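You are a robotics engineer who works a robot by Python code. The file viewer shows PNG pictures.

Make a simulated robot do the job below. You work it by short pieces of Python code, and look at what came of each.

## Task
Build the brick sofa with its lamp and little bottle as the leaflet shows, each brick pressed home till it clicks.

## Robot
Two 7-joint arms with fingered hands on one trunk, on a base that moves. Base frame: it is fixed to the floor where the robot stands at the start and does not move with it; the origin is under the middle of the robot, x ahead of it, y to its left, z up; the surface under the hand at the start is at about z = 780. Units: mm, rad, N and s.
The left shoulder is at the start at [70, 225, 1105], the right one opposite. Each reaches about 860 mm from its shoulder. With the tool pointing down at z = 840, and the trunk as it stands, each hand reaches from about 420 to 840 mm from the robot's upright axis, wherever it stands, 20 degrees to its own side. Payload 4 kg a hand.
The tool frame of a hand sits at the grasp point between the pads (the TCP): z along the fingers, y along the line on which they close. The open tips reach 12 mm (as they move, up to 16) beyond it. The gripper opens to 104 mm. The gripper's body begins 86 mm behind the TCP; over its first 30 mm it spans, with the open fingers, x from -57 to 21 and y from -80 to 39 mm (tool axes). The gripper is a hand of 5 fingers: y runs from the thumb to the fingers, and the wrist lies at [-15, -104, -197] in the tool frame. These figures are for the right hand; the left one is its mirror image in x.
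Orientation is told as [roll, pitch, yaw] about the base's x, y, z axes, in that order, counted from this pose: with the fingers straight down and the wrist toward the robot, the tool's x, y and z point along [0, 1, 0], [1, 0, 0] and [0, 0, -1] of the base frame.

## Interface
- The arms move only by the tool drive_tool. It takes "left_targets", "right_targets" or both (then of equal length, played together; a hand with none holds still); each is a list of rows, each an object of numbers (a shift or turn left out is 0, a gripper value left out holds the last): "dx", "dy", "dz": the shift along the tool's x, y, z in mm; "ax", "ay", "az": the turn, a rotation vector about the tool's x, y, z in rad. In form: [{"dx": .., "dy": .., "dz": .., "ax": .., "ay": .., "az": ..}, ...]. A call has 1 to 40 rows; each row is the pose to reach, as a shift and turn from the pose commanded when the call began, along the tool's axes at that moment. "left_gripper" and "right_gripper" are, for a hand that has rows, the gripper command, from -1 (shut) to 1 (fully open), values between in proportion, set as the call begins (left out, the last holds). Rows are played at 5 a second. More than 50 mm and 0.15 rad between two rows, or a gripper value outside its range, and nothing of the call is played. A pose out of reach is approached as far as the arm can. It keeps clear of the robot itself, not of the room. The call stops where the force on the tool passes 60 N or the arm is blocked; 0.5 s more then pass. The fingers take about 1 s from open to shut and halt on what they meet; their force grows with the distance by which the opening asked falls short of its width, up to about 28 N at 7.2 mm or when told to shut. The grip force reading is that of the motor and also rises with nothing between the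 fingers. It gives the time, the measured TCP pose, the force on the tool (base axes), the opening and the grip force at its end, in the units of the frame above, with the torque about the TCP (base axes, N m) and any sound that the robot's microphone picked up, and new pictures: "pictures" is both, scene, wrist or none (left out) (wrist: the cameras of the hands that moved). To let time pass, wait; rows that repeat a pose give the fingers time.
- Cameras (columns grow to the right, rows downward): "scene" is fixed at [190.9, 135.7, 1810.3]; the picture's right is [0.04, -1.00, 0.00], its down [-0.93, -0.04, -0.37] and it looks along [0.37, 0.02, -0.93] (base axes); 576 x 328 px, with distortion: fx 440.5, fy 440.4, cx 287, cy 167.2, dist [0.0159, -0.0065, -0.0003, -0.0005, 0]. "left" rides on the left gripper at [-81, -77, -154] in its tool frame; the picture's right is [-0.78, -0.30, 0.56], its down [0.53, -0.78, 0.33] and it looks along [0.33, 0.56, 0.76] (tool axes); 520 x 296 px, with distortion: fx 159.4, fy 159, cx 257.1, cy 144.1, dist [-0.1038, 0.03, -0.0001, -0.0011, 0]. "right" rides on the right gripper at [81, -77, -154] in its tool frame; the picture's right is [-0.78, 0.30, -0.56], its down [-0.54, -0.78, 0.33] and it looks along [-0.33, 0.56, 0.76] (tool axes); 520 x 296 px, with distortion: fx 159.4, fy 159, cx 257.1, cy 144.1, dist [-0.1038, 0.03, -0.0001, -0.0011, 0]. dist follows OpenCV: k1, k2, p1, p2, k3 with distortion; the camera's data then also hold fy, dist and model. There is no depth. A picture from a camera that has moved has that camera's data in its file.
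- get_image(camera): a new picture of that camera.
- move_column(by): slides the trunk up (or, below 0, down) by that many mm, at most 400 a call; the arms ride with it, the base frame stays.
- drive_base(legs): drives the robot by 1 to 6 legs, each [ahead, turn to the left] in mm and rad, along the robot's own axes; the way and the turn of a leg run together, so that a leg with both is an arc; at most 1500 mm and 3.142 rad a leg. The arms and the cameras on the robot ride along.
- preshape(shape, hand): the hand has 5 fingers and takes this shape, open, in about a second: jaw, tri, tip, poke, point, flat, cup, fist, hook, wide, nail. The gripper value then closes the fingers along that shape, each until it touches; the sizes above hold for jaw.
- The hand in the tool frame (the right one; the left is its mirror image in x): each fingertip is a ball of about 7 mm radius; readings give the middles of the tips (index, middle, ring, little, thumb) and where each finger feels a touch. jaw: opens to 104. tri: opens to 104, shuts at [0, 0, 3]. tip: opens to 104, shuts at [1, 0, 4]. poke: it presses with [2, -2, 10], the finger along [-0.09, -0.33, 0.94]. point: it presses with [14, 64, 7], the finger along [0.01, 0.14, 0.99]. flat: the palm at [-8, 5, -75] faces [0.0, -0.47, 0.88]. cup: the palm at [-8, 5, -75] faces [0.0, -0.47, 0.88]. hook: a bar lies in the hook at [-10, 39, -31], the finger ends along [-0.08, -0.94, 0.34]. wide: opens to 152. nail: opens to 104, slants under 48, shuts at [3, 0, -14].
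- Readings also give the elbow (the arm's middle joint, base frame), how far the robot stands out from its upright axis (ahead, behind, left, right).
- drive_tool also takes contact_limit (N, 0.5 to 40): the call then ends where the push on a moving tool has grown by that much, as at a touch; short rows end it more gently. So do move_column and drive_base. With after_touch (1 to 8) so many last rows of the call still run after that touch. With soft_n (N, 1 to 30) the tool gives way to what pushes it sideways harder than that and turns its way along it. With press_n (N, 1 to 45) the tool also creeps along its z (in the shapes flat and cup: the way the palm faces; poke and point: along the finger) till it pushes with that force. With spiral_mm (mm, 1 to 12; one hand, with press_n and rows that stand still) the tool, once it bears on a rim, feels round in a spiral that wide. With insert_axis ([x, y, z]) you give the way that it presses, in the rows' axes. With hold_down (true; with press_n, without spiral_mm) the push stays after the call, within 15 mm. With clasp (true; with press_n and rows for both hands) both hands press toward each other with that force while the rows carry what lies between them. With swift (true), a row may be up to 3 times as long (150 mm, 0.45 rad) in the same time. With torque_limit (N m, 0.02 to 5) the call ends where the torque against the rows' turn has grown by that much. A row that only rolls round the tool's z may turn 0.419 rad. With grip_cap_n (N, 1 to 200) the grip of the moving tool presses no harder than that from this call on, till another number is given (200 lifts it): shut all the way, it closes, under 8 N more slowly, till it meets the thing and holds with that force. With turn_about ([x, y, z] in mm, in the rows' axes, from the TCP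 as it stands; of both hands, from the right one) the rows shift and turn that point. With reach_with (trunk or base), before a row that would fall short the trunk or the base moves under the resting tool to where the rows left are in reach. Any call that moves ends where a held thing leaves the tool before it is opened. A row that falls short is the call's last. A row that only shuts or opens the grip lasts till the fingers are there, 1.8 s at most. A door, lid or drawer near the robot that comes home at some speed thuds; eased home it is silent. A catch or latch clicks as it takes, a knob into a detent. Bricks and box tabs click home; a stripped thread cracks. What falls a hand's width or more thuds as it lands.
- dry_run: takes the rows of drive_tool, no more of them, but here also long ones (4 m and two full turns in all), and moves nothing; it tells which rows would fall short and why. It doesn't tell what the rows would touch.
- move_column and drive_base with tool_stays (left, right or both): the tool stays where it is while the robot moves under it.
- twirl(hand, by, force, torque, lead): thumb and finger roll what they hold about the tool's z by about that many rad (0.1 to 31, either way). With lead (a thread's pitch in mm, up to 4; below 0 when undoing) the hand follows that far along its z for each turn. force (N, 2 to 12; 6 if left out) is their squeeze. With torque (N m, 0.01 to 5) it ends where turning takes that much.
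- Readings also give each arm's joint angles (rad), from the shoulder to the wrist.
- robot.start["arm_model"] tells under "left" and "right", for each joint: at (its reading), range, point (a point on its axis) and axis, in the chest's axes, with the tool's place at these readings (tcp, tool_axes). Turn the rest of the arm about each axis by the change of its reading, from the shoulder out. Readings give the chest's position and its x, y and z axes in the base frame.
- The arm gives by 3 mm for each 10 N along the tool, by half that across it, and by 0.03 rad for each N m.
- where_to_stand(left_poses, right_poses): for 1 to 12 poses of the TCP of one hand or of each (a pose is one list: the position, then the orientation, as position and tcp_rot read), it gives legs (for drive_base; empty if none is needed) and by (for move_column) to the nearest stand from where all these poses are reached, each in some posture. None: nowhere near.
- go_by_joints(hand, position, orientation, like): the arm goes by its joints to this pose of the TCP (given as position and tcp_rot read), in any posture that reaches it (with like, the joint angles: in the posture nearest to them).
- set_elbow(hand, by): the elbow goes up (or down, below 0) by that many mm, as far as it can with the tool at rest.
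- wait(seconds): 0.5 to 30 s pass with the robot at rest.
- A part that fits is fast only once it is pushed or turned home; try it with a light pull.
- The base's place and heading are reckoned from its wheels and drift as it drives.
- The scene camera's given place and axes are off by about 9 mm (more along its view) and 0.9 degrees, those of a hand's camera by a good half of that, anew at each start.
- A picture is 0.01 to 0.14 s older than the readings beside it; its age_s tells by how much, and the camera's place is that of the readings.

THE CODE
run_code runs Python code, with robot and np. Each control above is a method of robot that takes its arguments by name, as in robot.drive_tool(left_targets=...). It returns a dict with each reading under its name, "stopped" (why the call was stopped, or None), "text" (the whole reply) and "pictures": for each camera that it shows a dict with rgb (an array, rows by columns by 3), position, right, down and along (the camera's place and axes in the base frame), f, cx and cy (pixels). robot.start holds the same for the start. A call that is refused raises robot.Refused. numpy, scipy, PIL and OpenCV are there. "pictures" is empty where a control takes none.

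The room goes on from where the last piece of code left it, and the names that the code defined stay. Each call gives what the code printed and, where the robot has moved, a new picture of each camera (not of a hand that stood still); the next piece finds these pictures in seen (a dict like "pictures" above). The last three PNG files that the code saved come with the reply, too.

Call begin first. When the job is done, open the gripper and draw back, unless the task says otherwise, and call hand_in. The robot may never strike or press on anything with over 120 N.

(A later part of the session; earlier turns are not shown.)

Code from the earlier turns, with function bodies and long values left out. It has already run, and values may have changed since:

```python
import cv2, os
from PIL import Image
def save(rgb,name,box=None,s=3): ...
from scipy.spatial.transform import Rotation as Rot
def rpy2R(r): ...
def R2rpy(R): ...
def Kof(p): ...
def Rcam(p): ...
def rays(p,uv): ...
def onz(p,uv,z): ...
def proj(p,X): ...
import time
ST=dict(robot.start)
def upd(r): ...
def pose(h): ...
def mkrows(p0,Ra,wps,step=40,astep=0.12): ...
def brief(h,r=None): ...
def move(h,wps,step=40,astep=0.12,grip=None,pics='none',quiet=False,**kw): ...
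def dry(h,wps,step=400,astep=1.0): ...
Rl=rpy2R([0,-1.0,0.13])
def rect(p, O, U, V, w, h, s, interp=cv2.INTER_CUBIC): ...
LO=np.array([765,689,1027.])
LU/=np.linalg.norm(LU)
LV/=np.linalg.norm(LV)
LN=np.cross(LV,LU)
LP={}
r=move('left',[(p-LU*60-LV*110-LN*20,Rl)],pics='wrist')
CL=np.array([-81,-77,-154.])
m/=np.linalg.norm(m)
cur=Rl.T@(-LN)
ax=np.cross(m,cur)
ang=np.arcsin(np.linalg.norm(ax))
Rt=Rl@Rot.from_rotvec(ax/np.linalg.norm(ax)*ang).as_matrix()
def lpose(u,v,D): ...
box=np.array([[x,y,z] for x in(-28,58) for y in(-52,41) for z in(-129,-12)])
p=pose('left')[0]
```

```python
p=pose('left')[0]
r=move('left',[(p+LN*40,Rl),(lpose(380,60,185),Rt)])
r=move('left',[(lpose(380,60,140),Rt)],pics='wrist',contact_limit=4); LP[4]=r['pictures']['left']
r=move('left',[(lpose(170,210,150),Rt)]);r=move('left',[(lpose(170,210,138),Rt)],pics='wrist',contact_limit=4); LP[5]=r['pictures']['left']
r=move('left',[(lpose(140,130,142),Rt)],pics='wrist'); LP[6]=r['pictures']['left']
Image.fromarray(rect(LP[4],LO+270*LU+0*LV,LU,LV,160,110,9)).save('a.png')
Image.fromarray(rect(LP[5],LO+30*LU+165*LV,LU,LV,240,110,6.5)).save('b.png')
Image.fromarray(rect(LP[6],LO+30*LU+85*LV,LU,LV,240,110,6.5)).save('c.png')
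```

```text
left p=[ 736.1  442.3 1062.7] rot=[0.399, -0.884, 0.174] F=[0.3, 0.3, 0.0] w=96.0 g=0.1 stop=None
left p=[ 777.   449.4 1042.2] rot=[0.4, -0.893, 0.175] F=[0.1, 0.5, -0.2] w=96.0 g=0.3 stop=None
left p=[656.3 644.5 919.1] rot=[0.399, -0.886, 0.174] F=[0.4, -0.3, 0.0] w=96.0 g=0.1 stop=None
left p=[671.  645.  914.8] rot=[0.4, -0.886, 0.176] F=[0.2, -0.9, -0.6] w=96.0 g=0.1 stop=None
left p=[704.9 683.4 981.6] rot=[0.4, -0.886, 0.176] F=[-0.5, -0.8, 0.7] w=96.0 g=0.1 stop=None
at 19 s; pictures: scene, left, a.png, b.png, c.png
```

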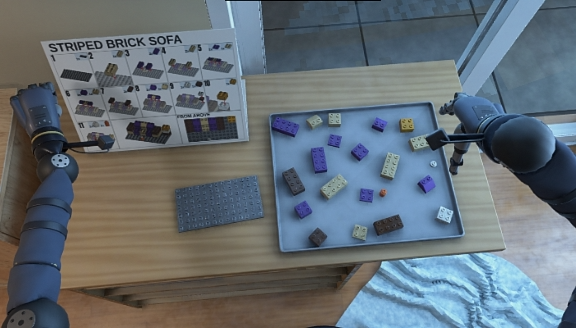

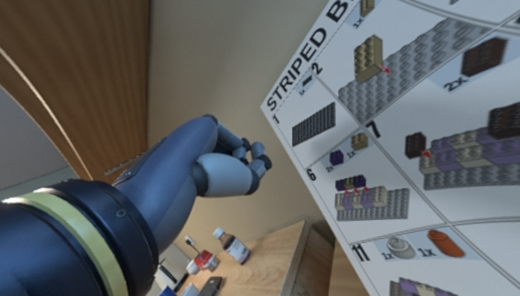

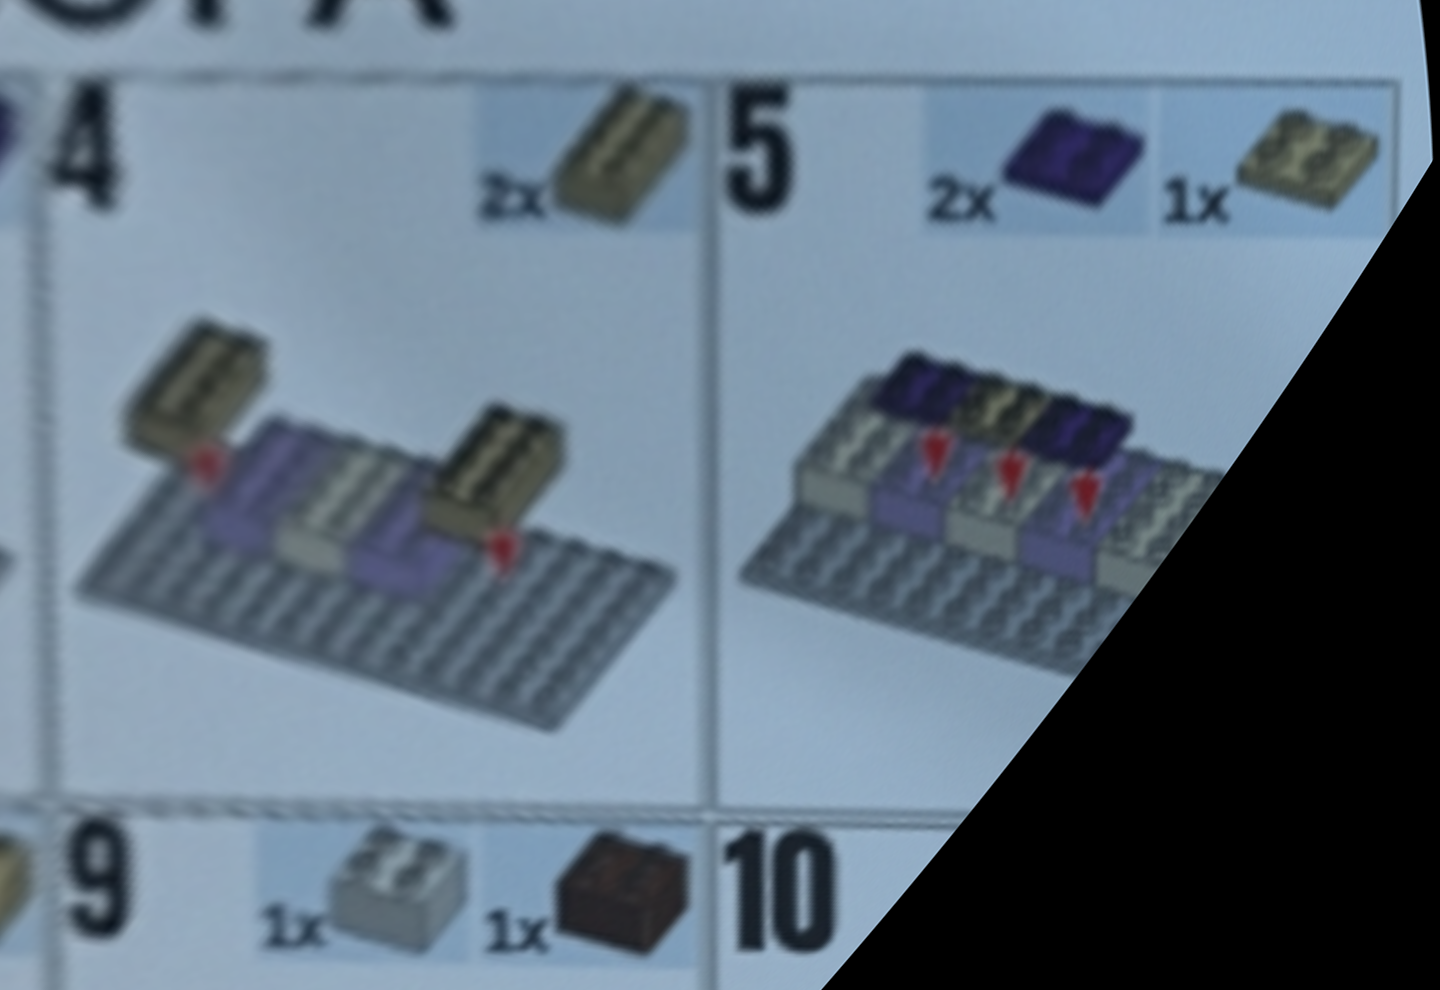

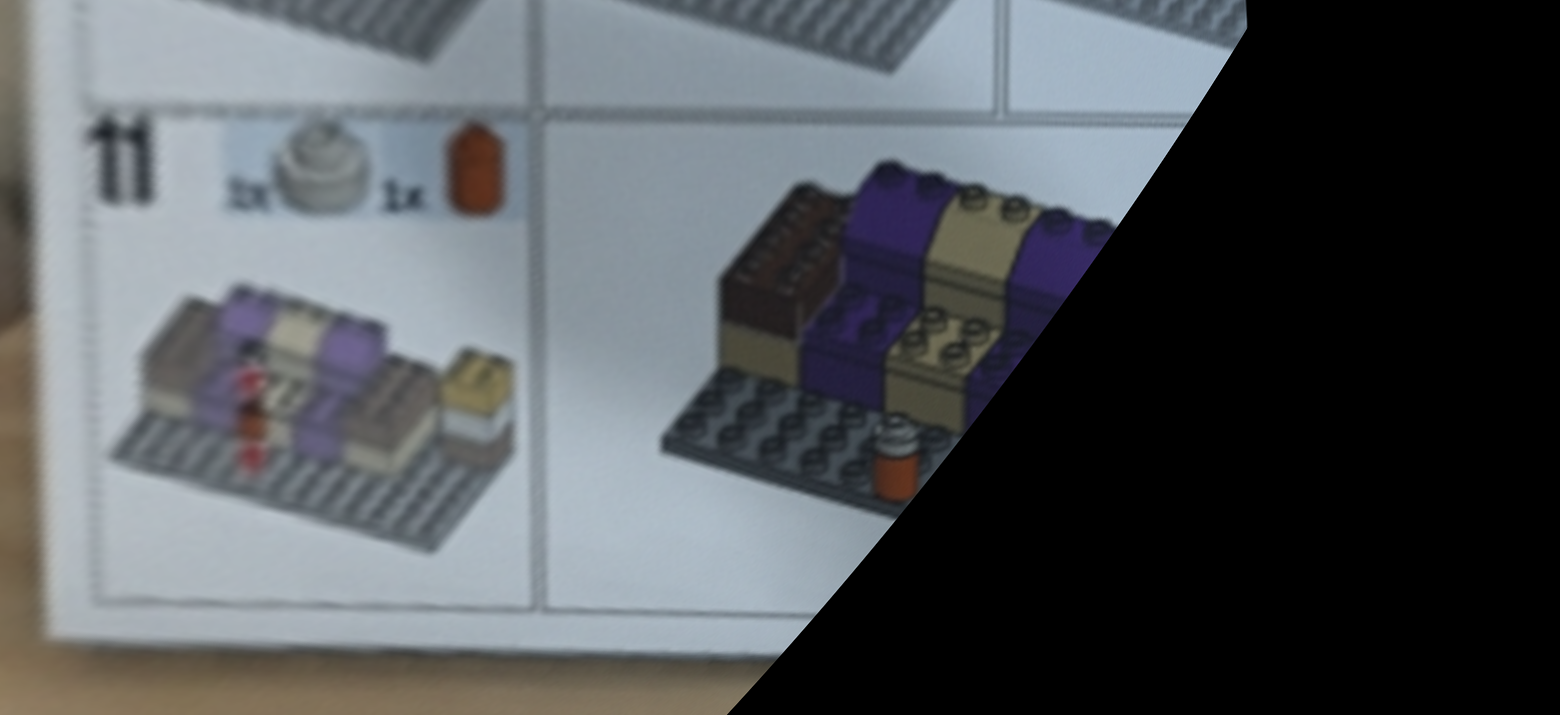

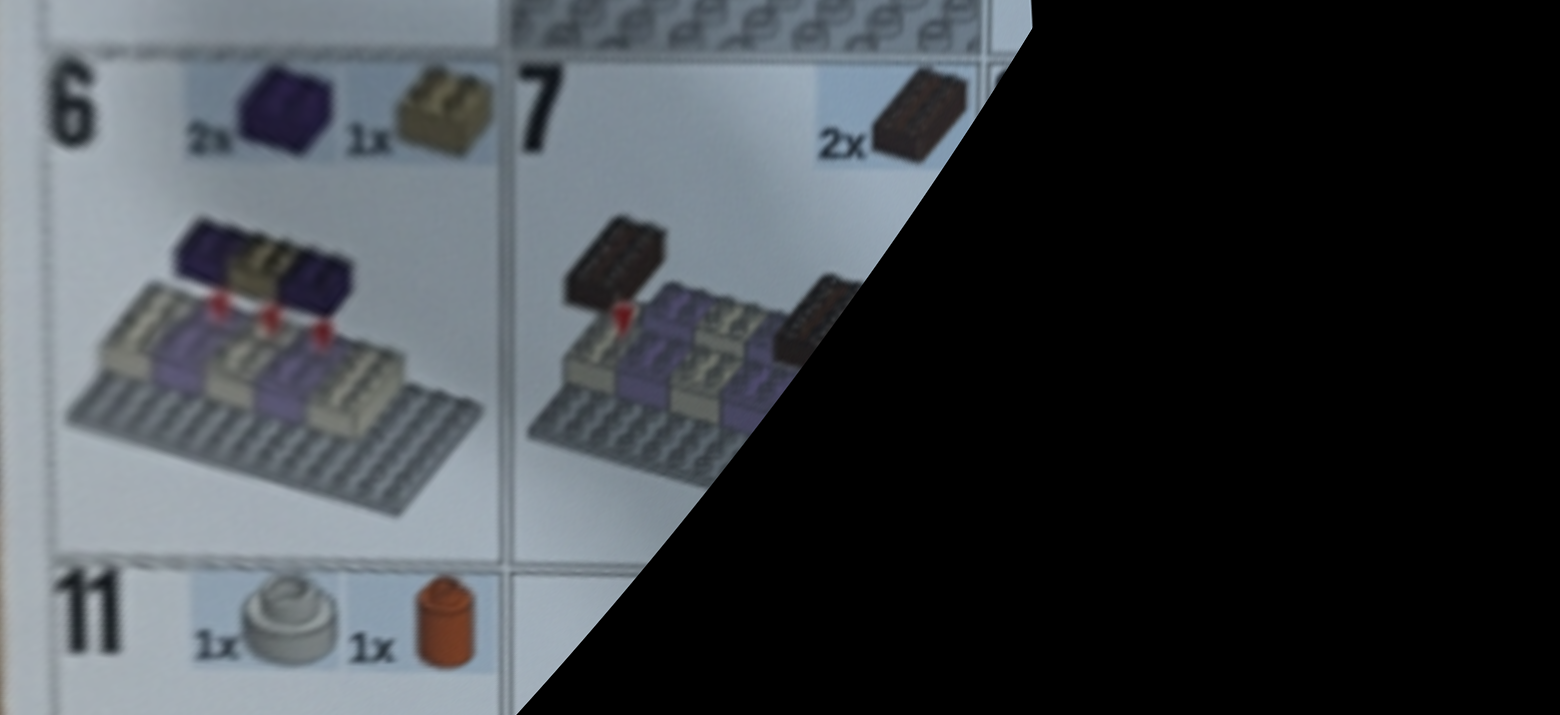

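```python
p=pose('left')[0]
r=move('left',[(p+LN*60+LU*60,Rt),([520,450,1020],rpy2R([0,-0.5,0.1])),([490,340,930],rpy2R([0,0,0.0]))])
r=upd(robot.preshape(shape='tip',hand='left')); print(r['text'])
r=upd(robot.preshape(shape='tip',hand='right'))
r=move('left',[([490,340,860],rpy2R([0,0,0.0]))],pics='wrist',grip=-0.2); print(r['text'])
save(r['pictures']['left']['rgb'],'a.png',None,3)
```

```text
left p=[486.1 341.9 927.9] rot=[0.006, 0.003, -0.002] F=[0.8, -0.4, -0.5] w=96.0 g=0.1 stop=None
clock: 23.6
left_position: [486.1, 340.7, 926.9]
left_tcp_rot: [0.006, 0.001, -0.002]
left_contact_force: [0.5, 0.2, -0.8]
left_torque: [-0.01, -0.03, 0.02]
left_width: 96.3
left_grip_force: 0.1
left_shape: tip
left_fingertips: [[-2.2, 54.8, 3.8], [8.0, -4.4, -48.0], [25.0, -9.1, -57.5], [36.5, -9.1, -62.8], [-2.0, -56.3, 2.9]]
left_joint angles: [1.386, 1.422, -1.377, 2.159, 1.089, -1.131, 0.831]
left_elbow: [137.7, 546.8, 1118.8]
right_position: [550.6, -160.9, 1105.5]
right_tcp_rot: [-0.001, 0.0, -0.001]
right_contact_force: [0.3, -0.4, 0.2]
right_torque: [0.01, 0.02, 0.01]
right_width: 103.5
right_grip_force: 0.2
right_shape: jaw
right_fingertips: [[5.9, 57.7, 3.0], [-10.5, 59.6, 4.2], [-28.0, 58.8, -0.3], [-43.0, 56.4, -19.0], [0.3, -59.1, 2.0]]
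right_joint angles: [1.518, 0.639, -0.923, 1.847, -2.065, 1.866, -2.19]
right_elbow: [343.6, -407.5, 1124.8]
trunk travel left (down, up): [-622.0, 318.0]
robot x, y, heading: [-3.7, 0.3, -0.002]
stands out: [627.0, 270.0, 618.0, 487.0]
chest position: [-0.3, 0.6, 1126.4]
chest axes: [[1.0, 0.0, -0.0002], [0.0, 1.0, -0.0001], [0.0002, 0.0001, 1.0]]
left p=[490.4 340.3 858.6] rot=[-0.004, 0.0, 0.0] F=[-0.3, 0.1, 0.4] w=47.6 g=1.3 stop=None
clock: 25.7
left_position: [490.4, 340.3, 858.6]
left_tcp_rot: [-0.004, 0.0, 0.0]
left_contact_force: [-0.3, 0.1, 0.4]
left_torque: [0.0, 0.02, 0.01]
left_width: 47.6
left_grip_force: 1.3
left_shape: tip
left_fingertips: [[-0.7, 30.0, 4.1], [8.5, -4.1, -46.7], [25.1, -7.8, -55.7], [35.9, -7.1, -62.3], [0.1, -29.9, 2.9]]
left_joint angles: [1.239, 1.389, -1.449, 2.114, 0.911, -0.976, 0.92]
left_elbow: [146.6, 545.7, 1105.0]
right_position: [550.4, -161.1, 1105.5]
right_tcp_rot: [-0.001, 0.0, -0.001]
right_contact_force: [-0.3, -0.4, -0.4]
right_torque: [-0.03, 0.0, 0.01]
right_width: 103.9
right_grip_force: 0.0
right_shape: tip
right_fingertips: [[-0.1, 58.3, 2.5], [-8.9, -3.9, -46.3], [-24.8, -7.5, -54.8], [-37.7, -7.7, -61.4], [-0.6, -59.7, 2.3]]
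right_joint angles: [1.518, 0.639, -0.923, 1.847, -2.065, 1.866, -2.19]
right_elbow: [343.6, -407.5, 1124.8]
left joints allow a turn about the tool's z of: [3.665, -2.094]
trunk travel left (down, up): [-622.0, 318.0]
robot x, y, heading: [-3.7, 0.3, -0.002]
stands out: [618.0, 270.0, 615.0, 487.0]
chest position: [-0.5, 0.4, 1126.4]
chest axes: [[1.0, 0.0, 0.0], [0.0, 1.0, 0.0001], [0.0, -0.0001, 1.0]]
at 26 s; pictures: scene, left, a.png
```

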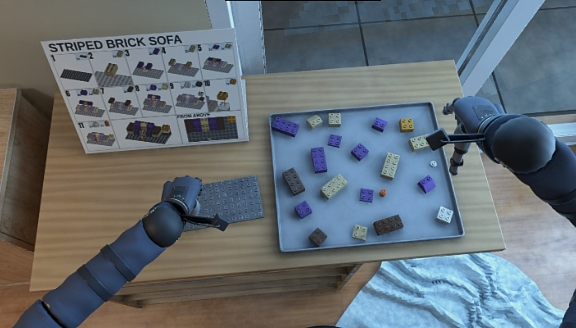

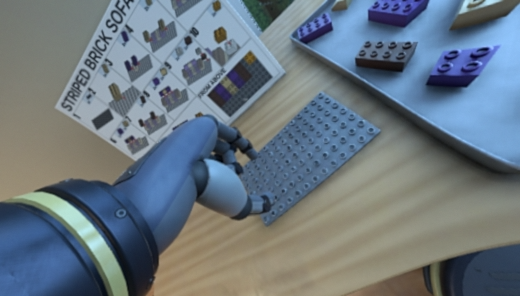

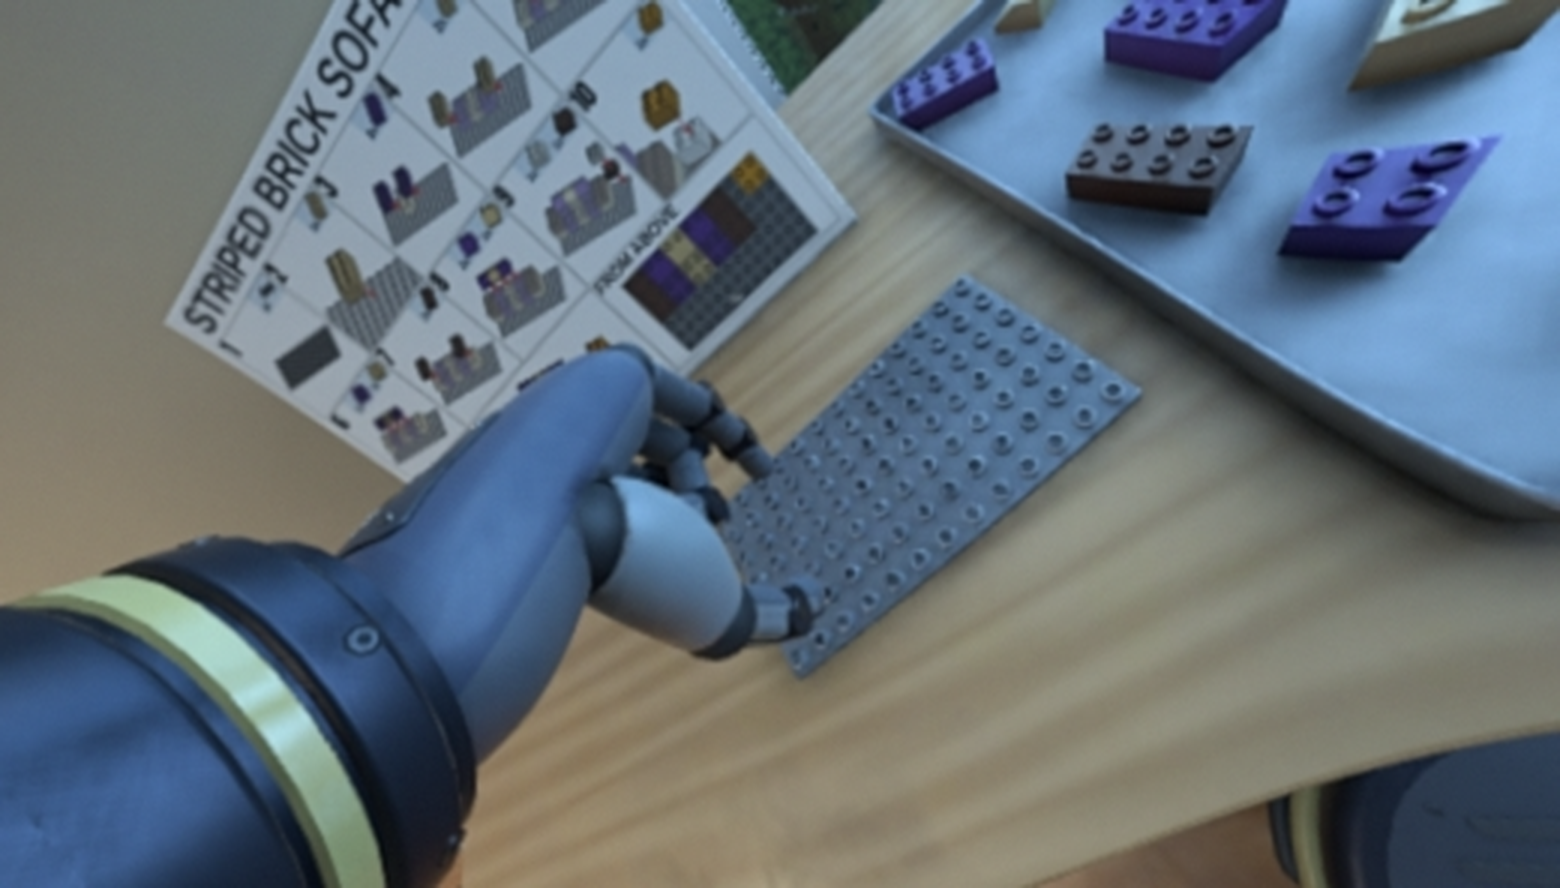

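```python
import pickle
CAL={'left':[],'right':[]}
def snap(h,settle=True):
    if settle: upd(robot.wait(seconds=0.5))
    r=robot.get_image(camera=h)
    p=dict(r['pictures'][h]); 
    p['tcp']=np.array(ST[h+'_position']);p['rot']=np.array(ST[h+'_tcp_rot']);p['tips']=np.array(ST[h+'_fingertips']);p['hand']=h
    return p
p=snap('left');CAL['left'].append(p)
print({k:v for k,v in p.items() if k!='rgb'})
poses=[([500,400,840],[0,0,0.2]),([520,400,860],[0,0,-0.5]),([470,380,850],[0,0,0.8]),([480,380,900],[0.3,0,0.2]),([480,400,860],[-0.25,-0.2,0.2]),([440,380,860],[0,0.3,0.2]),([540,440,830],[0,0,0.2]),([500,340,960],[0,0,0.2])]
print(dry('left',[(a,rpy2R(b)) for a,b in poses],60,0.3))
import multiprocessing,importlib
print(multiprocessing.cpu_count(),[ (m,importlib.util.find_spec(m) is not None) for m in ('numba','torch','jax','skimage','matplotlib')])
```

```text
{'position': array([ 413.3,  260.3, 1014.2]), 'right': array([-0.3 , -0.78, -0.56]), 'down': array([-0.78,  0.54, -0.33]), 'along': array([ 0.56,  0.33, -0.76]), 'f': 159.4, 'cx': 257.1, 'cy': 144.1, 'fy': 159.0, 'dist': array([-0.1 ,  0.03, -0.  , -0.  ,  0.  ]), 'model': 'radial', 'age_s': 0.032, 'tcp': array([490.3, 340.3, 858.7]), 'rot': array([-0.,  0.,  0.]), 'tips': array([[  0.3,  26.4,   4.1],
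       [  8.5,  -4.1, -46.7],
       [ 25.1,  -7.8, -55.7],
       [ 35.9,  -7.1, -62.3],
       [  0.4, -28.2,   3.2]]), 'hand': 'left'}
every row is in reach
left fingertips at the last pose, as now bent (base frame): [[528.0, 344.0, 958.0], [496.0, 346.0, 1009.0], [490.0, 361.0, 1017.0], [486.0, 372.0, 1025.0], [474.0, 333.0, 959.0]]
2 [('numba', False), ('torch', False), ('jax', False), ('skimage', False), ('matplotlib', False)]
at 26 s; pictures: scene, left
```

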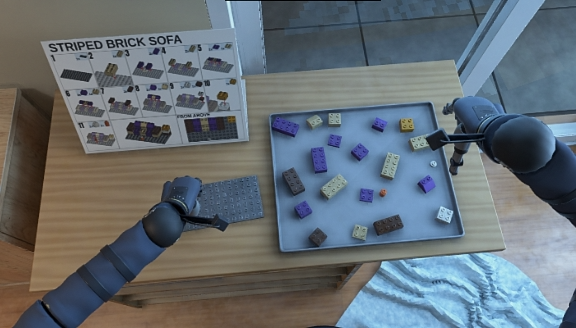

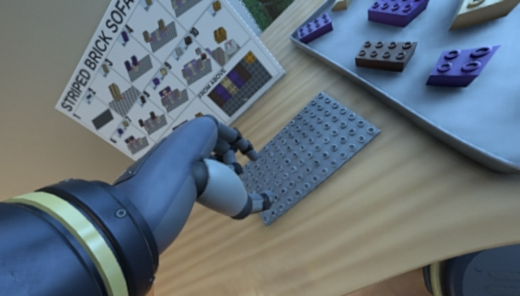

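```python
for a,b in poses:
    r=move('left',[(a,rpy2R(b))],step=30,astep=0.1)
    CAL['left'].append(snap('left'))
def sheet(ims,name,cols=3,s=1):
    h,w=ims[0].shape[:2];rows=(len(ims)+cols-1)//cols
    M=np.zeros((rows*h,cols*w,3),np.uint8)
    for i,im in enumerate(ims): M[i//cols*h:i//cols*h+h,i%cols*w:i%cols*w+w]=im
    save(M,name,None,s)
sheet([p['rgb'] for p in CAL['left']],'a.png')
for p in CAL['left']:
    R=rpy2R(p['rot']); print(R.T@(p['position']-p['tcp']), Rot.from_matrix(R.T@Rcam(p)).as_rotvec()*1000)
```

```text
left p=[501.7 397.9 842.4] rot=[0.002, 0.004, 0.207] F=[-0.8, 0.0, 0.4] w=41.1 g=0.1 stop=None
left p=[519.6 400.9 859.1] rot=[-0.001, -0.001, -0.503] F=[-0.1, -0.3, -1.0] w=41.1 g=0.0 stop=None
left p=[469.8 380.3 850.4] rot=[-0.002, -0.002, 0.795] F=[0.2, -0.4, 0.4] w=41.1 g=0.0 stop=None
left p=[479.6 379.7 900.6] rot=[0.306, 0.005, 0.203] F=[0.0, 0.0, -0.4] w=41.1 g=0.0 stop=None
left p=[479.9 398.4 858.4] rot=[-0.252, -0.2, 0.198] F=[0.0, -0.7, -0.6] w=41.2 g=0.0 stop=None
left p=[442.2 380.  862.2] rot=[0.001, 0.296, 0.201] F=[0.4, -0.2, -0.2] w=41.2 g=0.1 stop=None
left p=[539.4 441.9 829. ] rot=[-0.001, 0.003, 0.196] F=[-0.5, 0.2, 1.3] w=41.2 g=0.0 stop=None
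left p=[498.5 337.7 960.7] rot=[0.002, -0.003, 0.198] F=[0.5, 0.0, -0.7] w=41.2 g=0.0 stop=None
[ -80.62  -77.   -155.18] [ -675.92  -670.48 -2503.68]
[ -80.91  -77.08 -154.34] [ -673.77  -668.87 -2507.39]
[ -80.22  -77.6  -155.21] [ -672.87  -668.97 -2506.16]
[ -80.18  -77.12 -154.92] [ -677.56  -671.38 -2505.41]
[ -81.83  -77.52 -154.83] [ -673.97  -674.26 -2505.85]
[ -81.73  -76.63 -155.86] [ -675.31  -669.81 -2506.99]
[ -82.34  -78.54 -155.22] [ -676.75  -674.37 -2505.04]
[ -80.81  -78.7  -154.76] [ -676.2   -671.92 -2507.75]
[ -81.17  -77.46 -154.96] [ -673.47  -668.55 -2508.28]
at 44 s; pictures: scene, left, a.png
```

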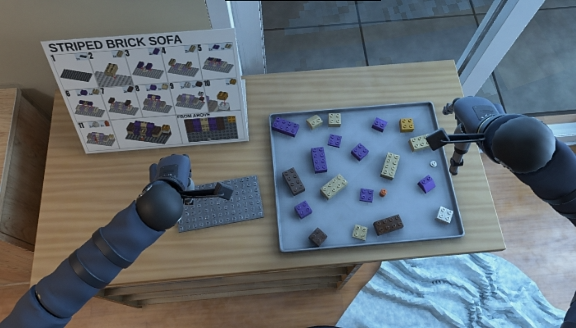

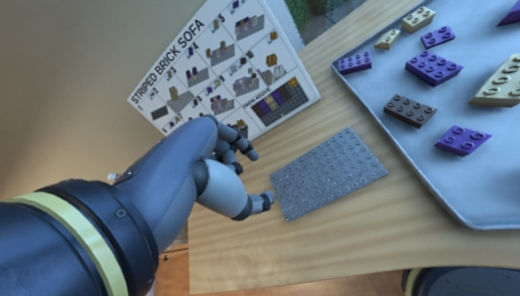

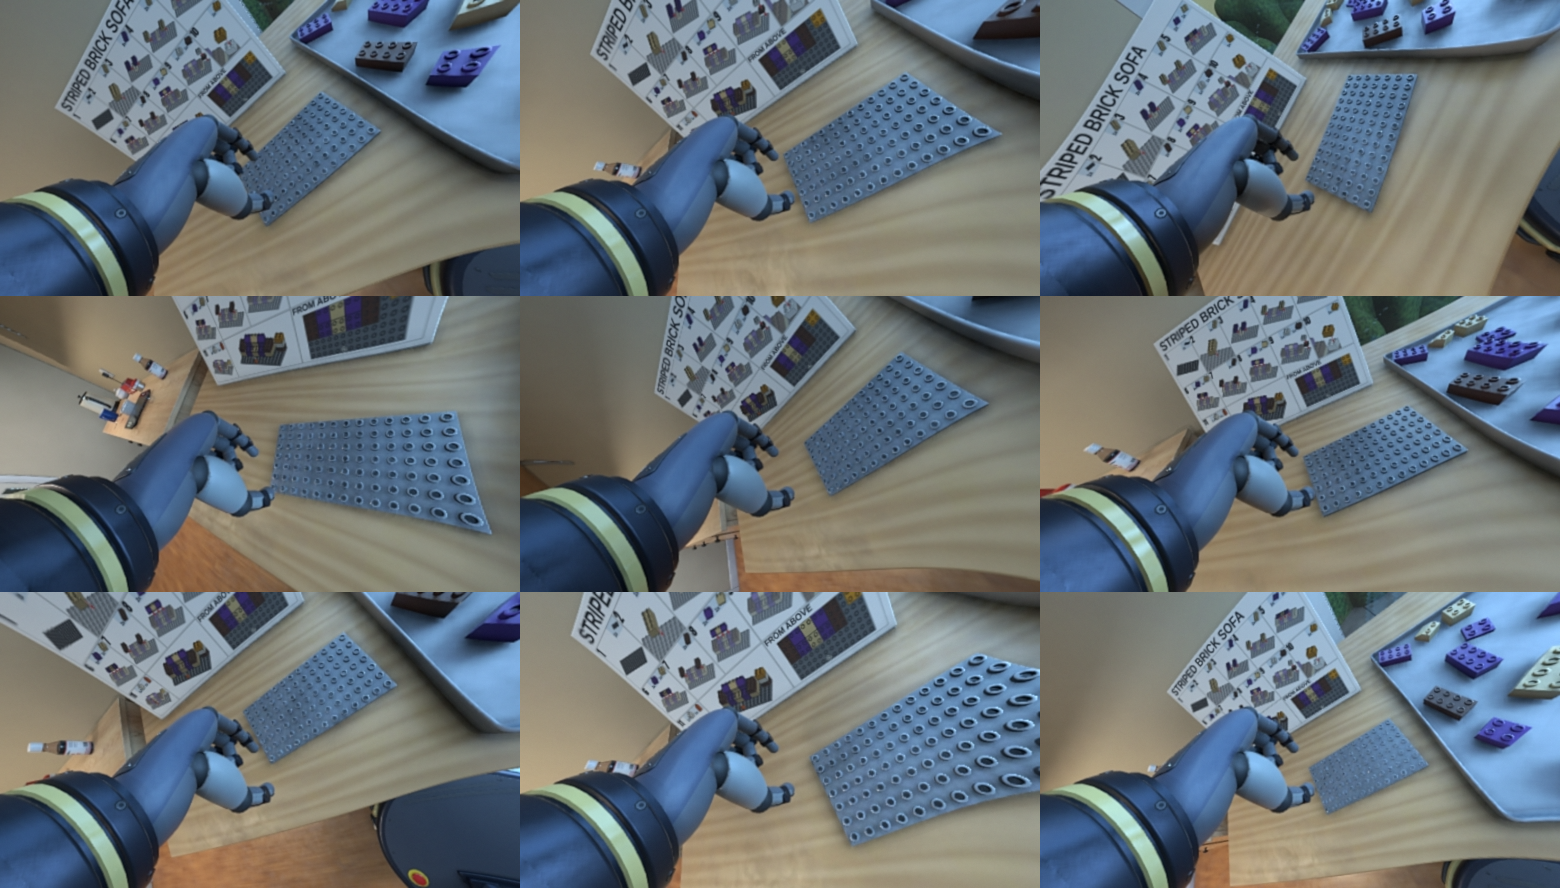

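```python
src=r'''
import numpy as np, cv2
from scipy.spatial.transform import Rotation as Rot
G=dict(P=16.0,ro=4.8,ri=3.2,sh=3.4,gap=0.1,hole=3.4)
_RC={}
def camrays(p,ss):
    key=(p['f'],p['rgb'].shape,ss)
    if key not in _RC:
        H,W=p['rgb'].shape[:2]
        u,v=np.meshgrid((np.arange(W*ss)+.5)/ss-.5,(np.arange(H*ss)+.5)/ss-.5)
        K=np.array([[p['f'],0,p['cx']],[0,p['fy'],p['cy']],[0,0,1.]])
        n=cv2.undistortPointsIter(np.stack([u,v],-1).reshape(-1,1,2),K,np.array(p['dist'],float),None,None,(3,40,1e-6)).reshape(H*ss,W*ss,2)
        _RC[key]=np.concatenate([n,np.ones((H*ss,W*ss,1))],-1).astype(np.float32)
    return _RC[key]
def cproj(p,c):
    x=c[...,0]/c[...,2]; y=c[...,1]/c[...,2]; r2=x*x+y*y
    k1,k2,p1,p2,k3=p['dist']
    f=1+k1*r2+k2*r2*r2
    return np.stack([p['f']*(x*f+2*p1*x*y+p2*(r2+2*x*x))+p['cx'],p['fy']*(y*f+p1*(r2+2*y*y)+2*p2*x*y)+p['cy']],-1)
def obj(nx,ny,h,t,R=None,kind='box',mov=False,name=''):
    # origin: middle of the underside; slope falls toward -x
    return dict(nx=nx,ny=ny,h=h,t=np.array(t,float),R=np.eye(3) if R is None else np.array(R),kind=kind,mov=mov,name=name)
def corners(o,m=0):
    a=o['nx']*G['P']/2+m;b=o['ny']*G['P']/2+m
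    return np.array([[x,y,z] for x in(-a,a) for y in(-b,b) for z in(0,o['h']+G['sh'])])@o['R'].T+o['t']
def cast(o,O,D):
    # returns t,label,normal(local),local point ; labels: 0 top,1-4 sides,5 slope,6 stud top,7 stud wall,8 inner wall,9 hole floor,10 round wall,11 bottom
    P=G['P'];ro=G['ro'];ri=G['ri'];sh=G['sh'];h=o['h']
    O=((O-o['t'])@o['R']).astype(np.float32);D=D@o['R'].astype(np.float32)
    D=np.where(np.abs(D)<1e-7,1e-7,D).astype(np.float32)
    n=len(D);a=o['nx']*P/2-G['gap'];b=o['ny']*P/2-G['gap']
    tn=np.full(n,-1e9,np.float32);tf=np.full(n,1e9,np.float32);lab=np.full(n,-1,np.int8);N=np.zeros((n,2),np.float32)
    pl=[((0,0,1),h,0),((0,0,-1),0,11)]
    if o['kind']!='round': pl+=[((-1,0,0),a,1),((1,0,0),a,2),((0,-1,0),b,3),((0,1,0),b,4)]
    if o['kind']=='slope':
        lip=G.get('lip',3.4); k=(h-lip)/P; pl+=[((-k,0,1),h,5)]
    for nn,d,l in pl:
        nn=np.array(nn,np.float32);den=D@nn;den=np.where(np.abs(den)<1e-7,1e-7,den);t=(d-O@nn)/den
        m=(den<0)&(t>tn);tn=np.where(m,t,tn);lab[m]=l
        tf=np.where(den>0,np.minimum(tf,t),tf)
    A=D[:,0]**2+D[:,1]**2
    if o['kind']=='round':
        a=o.get('r',a)
        B=O[0]*D[:,0]+O[1]*D[:,1];C=O[0]**2+O[1]**2-a*a;q=B*B-A*C;s=np.sqrt(np.maximum(q,0))
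        t1=(-B-s)/A;t2=np.where(q>0,(-B+s)/A,-1e9);m=t1>tn;tn=np.where(m,t1,tn);lab[m]=10;tf=np.minimum(tf,t2)
        N[m]=(O[:2]+D[m,:2]*t1[m,None])/a
    hit=(tn<tf)&(tn>0);T=np.where(hit,tn,np.inf).astype(np.float32);lab[~hit]=-1
    tt=(h+sh-O[2])/D[:,2];tb=(h-O[2])/D[:,2]
    i0=1 if o['kind']=='slope' else 0
    for tq in (tt,(tt+tb)/2,tb):
        X=O[0]+D[:,0]*tq;Y=O[1]+D[:,1]*tq
        cx=(np.clip(np.floor(X/P+o['nx']/2),i0,o['nx']-1)+.5-o['nx']/2)*P;cy=(np.clip(np.floor(Y/P+o['ny']/2),0,o['ny']-1)+.5-o['ny']/2)*P
        ox=O[0]-cx;oy=O[1]-cy;B=ox*D[:,0]+oy*D[:,1];C=ox*ox+oy*oy
        q=B*B-A*(C-ro*ro);idx=np.nonzero(q>0)[0]
        if not len(idx):continue
        Ai=A[idx];Bi=B[idx];s=np.sqrt(q[idx]);t1=(-Bi-s)/Ai;t2=(-Bi+s)/Ai
        za=np.minimum(tt[idx],tb[idx]);zb=np.maximum(tt[idx],tb[idx])
        te=np.maximum(t1,za);ok=(te<np.minimum(t2,zb))&(te>0)&(te<T[idx]-1e-3)
        l=np.where(t1>za,7,6).astype(np.int8)
        px=ox[idx]+D[idx,0]*te;py=oy[idx]+D[idx,1]*te
        inn=(l==6)&(px*px+py*py<ri*ri)
        ti=(-Bi+np.sqrt(np.maximum(Bi*Bi-Ai*(C[idx]-ri*ri),0)))/Ai;tfl=(h+sh-G['hole']-O[2])/D[idx,2]
        l[inn]=np.where(ti[inn]<tfl[inn],8,9)
        t3=np.where(inn,np.minimum(ti,tfl),te)
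        px=ox[idx]+D[idx,0]*t3;py=oy[idx]+D[idx,1]*t3;rr=np.sqrt(px*px+py*py)+1e-6
        j=idx[ok];T[j]=te[ok];lab[j]=l[ok];N[j,0]=(px/rr)[ok];N[j,1]=(py/rr)[ok]
    X=O+D*np.where(np.isfinite(T),T,0)[:,None]
    return T,lab,N,X
def roi(p,Rc,tc,objs,m=4):
    uv=np.vstack([cproj(p,(corners(o)-tc)@Rc) for o in objs]);H,W=p['rgb'].shape[:2]
    return (int(max(0,uv[:,0].min()-m)),int(max(0,uv[:,1].min()-m)),int(min(W,uv[:,0].max()+m+1)),int(min(H,uv[:,1].max()+m+1)))
def render(p,Rc,tc,objs,box,ss):
    x0,y0,x1,y1=box;Dc=camrays(p,ss)[y0*ss:y1*ss,x0*ss:x1*ss];sh=Dc.shape[:2];Dc=Dc.reshape(-1,3);D=Dc@Rc.T.astype(np.float32)
    n=len(D);T=np.full(n,np.inf,np.float32);L=np.full(n,-1,np.int8);I=np.full(n,-1,np.int16);N=np.zeros((n,2),np.float32);X=np.zeros((n,3),np.float32)
    dn=D/np.linalg.norm(D,axis=1)[:,None]
    for k,o in enumerate(objs):
        c=corners(o);m=c.mean(0);rad=np.linalg.norm(c[0]-m)+1;v=m-tc;dist=np.linalg.norm(v)
        idx=np.nonzero(dn@v.astype(np.float32)>np.sqrt(max(dist*dist-rad*rad,0)))[0] if dist>rad else np.arange(n)
        if not len(idx):continue
        t,l,nn,x=cast(o,tc,D[idx]);w=t<T[idx];j=idx[w]
        T[j]=t[w];L[j]=l[w];I[j]=k;N[j]=nn[w];X[j]=x[w]
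    return dict(T=T,L=L,I=I,N=N,X=X,D=D,Dc=Dc,sh=sh)
def down(F,sh,ss,sig):
    F=F.reshape(sh[0],sh[1],-1);out=[]
    for i in range(0,F.shape[2],4):
        f=np.ascontiguousarray(F[...,i:i+4])
        f=cv2.GaussianBlur(f,(0,0),sig*ss,borderType=cv2.BORDER_REPLICATE)
        f=cv2.resize(f,(sh[1]//ss,sh[0]//ss),interpolation=cv2.INTER_AREA)
        out.append(f.reshape(f.shape[0]*f.shape[1],-1))
    return np.concatenate(out,1)
def feats(r,objs,tc,ground):
    L,I,N,X=r['L'],r['I'],r['N'],r['X'];F=[];H,W=r['sh'];P=G['P']
    u=np.tile(np.linspace(-1,1,W,dtype=np.float32),H);v=np.repeat(np.linspace(-1,1,H,dtype=np.float32),W)
    bg=(I<0).astype(np.float32)
    F+=[bg,bg*u,bg*v];pen=[0,1,1]
    if W>300: F+=[bg*u*v,bg*u*u,bg*v*v];pen+=[1,1,1]
    if ground is not None:
        o=objs[ground];O=(tc-o['t'])@o['R'];D=r['D']@o['R'].astype(np.float32);t=-O[2]/np.minimum(D[:,2],-1e-3)
        gx=O[0]+D[:,0]*t;gy=O[1]+D[:,1]*t
        if o['kind']=='round':
            rr=np.hypot(gx,gy)+1e-6;d=np.maximum(rr-7.9,0);dx=gx/rr;dy=gy/rr
        else:
            dx=gx-np.clip(gx,-o['nx']*P/2,o['nx']*P/2);dy=gy-np.clip(gy,-o['ny']*P/2,o['ny']*P/2);d=np.hypot(dx,dy)+1e-6;dx/=d;dy/=d
        e=(bg*np.exp(-d/7)).astype(np.float32);F+=[e,e*dx,e*dy];pen+=[1,1,1]
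    for k,o in enumerate(objs):
        mk=I==k
        if not mk.any():continue
        mf=mk.astype(np.float32);F.append(mf);pen.append(0)
        if o['nx']*o['ny']>20:
            x=X[:,0]/(o['nx']*8);y=X[:,1]/(o['ny']*8);F+=[mf*x,mf*y,mf*x*y,mf*x*x,mf*y*y];pen+=[1]*5
        elif o['mov']:
            F+=[mf*X[:,0]/(o['nx']*8),mf*X[:,1]/(o['ny']*8)];pen+=[4]*2
        for l in np.unique(L[mk]):
            if l==0: continue
            m=(mk&(L==l)).astype(np.float32);F.append(m);pen.append(.3)
            if l in(7,8,10) and (o['mov'] or l!=8): F+=[m*N[:,0],m*N[:,1]];pen+=[.5,.5]
            if l in(1,2,3,4) and o['mov'] and o['h']>10: F+=[m*(X[:,2]/o['h']-.5)];pen+=[1]
    return np.stack(F,1).astype(np.float32),np.array(pen,float)
def linearize(p,Rc,tc,objs,c,mask=None,ss=3,sig=0.65,ground=None,margin=3,box=None,jac=True,wprev=None):
    if box is None: box=roi(p,Rc,tc,[o for o in objs if o['mov']],margin+2)
    x0,y0,x1,y1=box;r=render(p,Rc,tc,objs,box,ss);sh=r['sh']
    F,pen=feats(r,objs,tc,ground);A=down(F,sh,ss,sig).astype(float)
    img=p['rgb'][y0:y1,x0:x1].reshape(-1,3).astype(float)
    mv=np.array([o['mov'] for o in objs]+[False])[r['I']]
    w0=cv2.dilate((cv2.resize(mv.reshape(sh).astype(np.float32),(x1-x0,y1-y0),interpolation=cv2.INTER_AREA)>0).astype(np.uint8),cv2.getStructuringElement(cv2.MORPH_ELLIPSE,(2*margin+1,2*margin+1))).reshape(-1).astype(float)
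    if mask is not None: w0*=~mask[y0:y1,x0:x1].reshape(-1)
    w=w0.copy()
    for it in range(3):
        Hh=(A*w[:,None]).T@A+np.diag(pen*0.05+1e-4);C=np.linalg.solve(Hh,(A*w[:,None]).T@img);res=img-A@C
        e=np.linalg.norm(res,axis=1);s=max(np.median(e[w0>0]),3.);w=w0/(1+(e/(3*s))**2)
    out=dict(box=box,model=(A@C).reshape(y1-y0,x1-x0,3),res=res,w=w,w0=w0,rms=np.sqrt((w0*np.minimum(e,40)**2).sum()/w0.sum()/3),r=r,n=w0.sum())
    if not jac: return out
    S=(F@C.astype(np.float32)).reshape(*sh,3)
    j=np.nonzero(mv)[0];Xw=tc+r['D'][j]*r['T'][j,None];Xc=r['Dc'][j]*r['T'][j,None].astype(float)
    u0=cproj(p,Xc);Jp=np.stack([(cproj(p,Xc+Rc[a]*0.01)-u0)/0.01 for a in range(3)],-1)
    d=Xw-c;J6=np.concatenate([Jp,np.cross(d[:,None,:],Jp)],-1)*ss
    FL=np.zeros((len(mv),2,6),np.float32);FL[j]=J6;FL=FL.reshape(*sh,2,6);T=r['T'].reshape(sh)
    dS=np.zeros((*sh,3,6),np.float32)
    f=np.where((T[:,:-1]<=T[:,1:])[...,None],FL[:,:-1,0],FL[:,1:,0]);g=-.5*(S[:,1:]-S[:,:-1])[...,None]*f[:,:,None,:];dS[:,:-1]+=g;dS[:,1:]+=g
    f=np.where((T[:-1]<=T[1:])[...,None],FL[:-1,:,1],FL[1:,:,1]);g=-.5*(S[1:]-S[:-1])[...,None]*f[:,:,None,:];dS[:-1]+=g;dS[1:]+=g
    J=down(dS,sh,ss,sig).astype(float)
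    J=J-A@np.linalg.solve(Hh,(A*w[:,None]).T@J)
    J=J.reshape(-1,3,6);var=(w*e*e).sum()/w.sum()/3*6
    out['H']=np.einsum('n,nca,ncb->ab',w,J,J)/var;out['g']=np.einsum('n,nca,nc->a',w,J,res)/var
    return out
def twist(o,x,c):
    Q=Rot.from_rotvec(x[3:]).as_matrix();o['t']=c+Q@(o['t']-c)+x[:3];o['R']=Q@o['R']
def fit(views,objs,prior,iters=10,sigs=(),tol=0.02,c=None,**kw):
    # views: (picture,Rc,tc,mask); prior: sigma of the 6 twist parts (0: fixed)
    prior=np.array(prior,float);fr=prior>0;tot=np.zeros(6);mo=[o for o in objs if o['mov']]
    c=np.array(mo[0]['t']+mo[0]['R'][:,2]*mo[0]['h']) if c is None else np.array(c,float)
    for it in range(iters):
        k=dict(kw)
        outs=[]
        for p,Rc,tc,m in views:
            if it<len(sigs):
                q=dict(p);q['rgb']=cv2.GaussianBlur(p['rgb'].astype(np.float32),(0,0),sigs[it]);k['sig']=np.hypot(sigs[it],kw.get('sig',.65));k['margin']=int(3+2*sigs[it]);k['ss']=2
            else: q=p
            outs.append(linearize(q,Rc,tc,objs,c,m,**k))
        H=sum(o['H'] for o in outs);g=sum(o['g'] for o in outs)
        Hp=H[np.ix_(fr,fr)]+np.diag(1/prior[fr]**2);x=np.zeros(6);x[fr]=np.linalg.solve(Hp,g[fr]-tot[fr]/prior[fr]**2)
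        for o in mo: twist(o,x,c)
        c=c+x[:3];tot+=x
        if it>=len(sigs) and np.abs(x[:3]).max()<tol and np.abs(x[3:]).max()<tol/30: break
    sd=np.zeros(6);sd[fr]=np.sqrt(np.diag(np.linalg.inv(Hp)))
    return dict(tot=tot,sd=sd,H=H,outs=outs,it=it+1,rms=[round(o['rms'],1) for o in outs],c=c,last=x)
def vis(p,out,s=6,edges=True):
    x0,y0,x1,y1=out['box'];im=np.clip(p['rgb'][y0:y1,x0:x1],0,255).astype(np.uint8);sz=((x1-x0)*s,(y1-y0)*s)
    a=cv2.resize(im,sz,interpolation=cv2.INTER_CUBIC)
    m=np.clip(out['model'],0,255)*(0.35+0.65*(out['w0'].reshape(y1-y0,x1-x0,1)>0));b=cv2.resize(m.astype(np.uint8),sz,interpolation=cv2.INTER_CUBIC)
    d=cv2.resize(np.clip(128+3*(out['res']*out['w0'][:,None]).reshape(y1-y0,x1-x0,3),0,255).astype(np.uint8),sz,interpolation=cv2.INTER_NEAREST)
    return np.hstack([a,b,d])
'''
open('vis.py','w').write(src)
import importlib,sys
sys.path.insert(0,os.getcwd())
import vis as V
importlib.reload(V)
def Rz(a): return Rot.from_euler('z',a).as_matrix()
HM={}
m=np.zeros((296,520),np.uint8)
cv2.fillPoly(m,[np.array([(0,195),(45,185),(60,175),(110,175),(140,143),(200,110),(218,112),(245,132),(262,155),(255,165),(245,180),(255,190),(277,188),(279,204),(265,217),(238,224),(200,207),(162,258),(160,296),(0,296)])],1)
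HM['left']=m>0;HM['right']=np.roll(m[:,::-1],-5,1)>0
p=CAL['left'][3]
print(onz(p,[(280,128),(457,116),(491,237),(273,195)],783))
p=CAL['left'][1];print(onz(p,[(265,152),(385,72),(481,133),(289,222)],783))
p=CAL['left'][8];print(onz(p,[(269,177),(349,127),(389,174),(286,223)],783))
save(CAL['left'][7]['rgb'],'a.png',(280,50,520,265),6)
```

```text
[[554.02 418.4  783.  ]
 [595.15 212.33 783.  ]
 [486.66 190.03 783.  ]
 [445.33 389.13 783.  ]]
[[554.99 413.6  783.  ]
 [596.8  214.19 783.  ]
 [487.52 189.94 783.  ]
 [444.17 396.17 783.  ]]
[[547.73 415.77 783.  ]
 [593.04 213.81 783.  ]
 [483.87 189.19 783.  ]
 [441.31 395.26 783.  ]]
at 44 s; pictures: a.png
```

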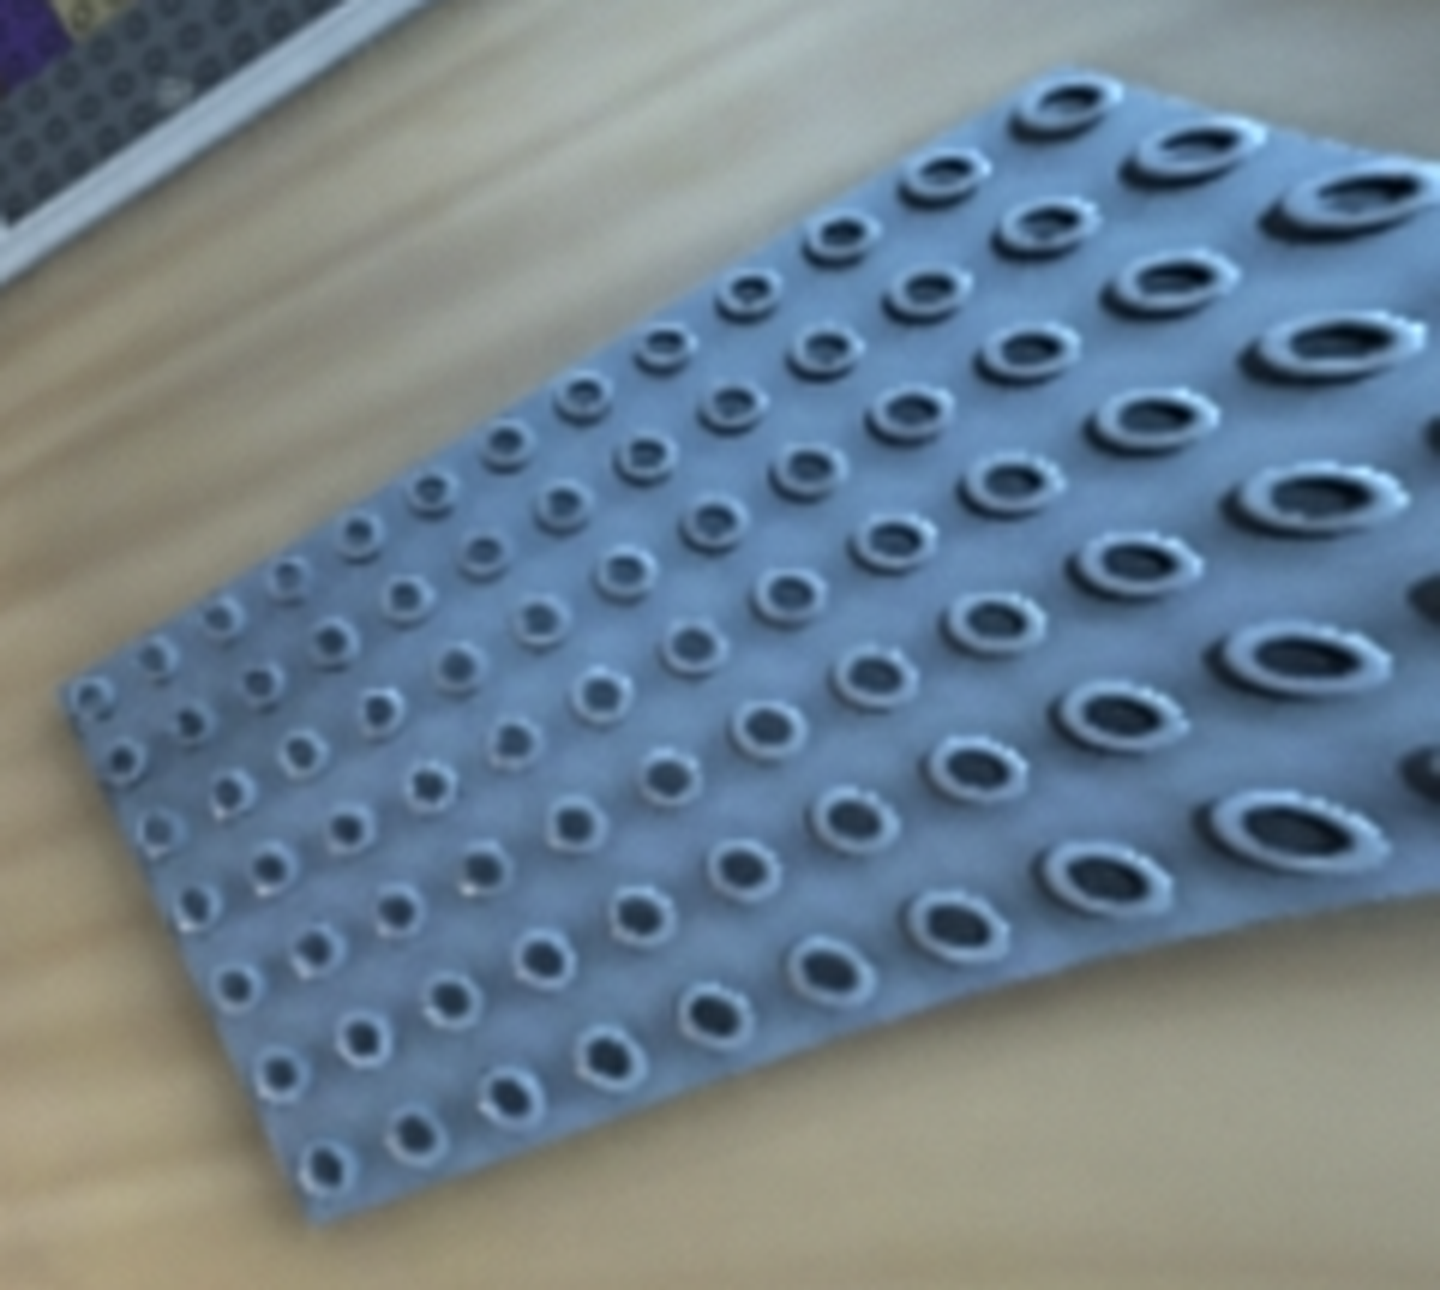

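```python
t0=time.time()
FITS=[]
for i,p in enumerate(CAL['left']):
    o=V.obj(7,13,6.4,(520,303,777),Rz(0.215),mov=True)
    f=V.fit([(p,Rcam(p),np.array(p['position']),HM['left'])],[o],[20,20,20,.1,.1,.1],iters=14,sigs=(3,3,2,2,1,1),ss=2,ground=0)
    FITS.append((o,f));print(i,o['t'],Rot.from_matrix(o['R']).as_rotvec()*1000,f['rms'],f['it'],f['sd'][:3],time.time()-t0)
Image.fromarray(V.vis(CAL['left'][1],FITS[1][1]['outs'][0],3)).save('a.png')
Image.fromarray(V.vis(CAL['left'][7],FITS[7][1]['outs'][0],3)).save('b.png')
```

```text
0 [519.2  305.42 781.76] [ -3.83   4.74 208.95] [np.float64(6.7)] 9 [0.04 0.03 0.09] 2.4830169677734375
1 [519.21 304.9  780.34] [ -5.74  -2.65 207.47] [np.float64(8.7)] 11 [0.02 0.02 0.05] 7.31145453453064
2 [519.23 305.53 780.18] [ -6.9   -2.36 209.07] [np.float64(8.5)] 14 [0.04 0.03 0.09] 10.173958778381348
3 [518.89 304.29 781.12] [ -1.39   4.37 206.75] [np.float64(8.8)] 11 [0.02 0.01 0.05] 15.084868431091309
4 [518.91 303.44 780.98] [ -6.04   2.47 206.31] [np.float64(7.2)] 10 [0.03 0.02 0.06] 18.36551308631897
5 [519.3  304.04 780.65] [ -7.02  -2.87 207.03] [np.float64(7.8)] 10 [0.05 0.03 0.08] 20.523626565933228
6 [519.32 303.59 781.06] [-10.79   1.57 207.54] [np.float64(7.5)] 11 [0.04 0.03 0.1 ] 23.231026649475098
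7 [518.59 304.68 780.48] [ -1.85  -1.6  208.96] [np.float64(11.4)] 12 [0.01 0.01 0.03] 29.91411328315735
8 [518.72 302.95 781.25] [-10.15  28.38 207.04] [np.float64(5.7)] 13 [0.08 0.07 0.23] 31.73237133026123
at 44 s; pictures: none, as the robot has not moved
```

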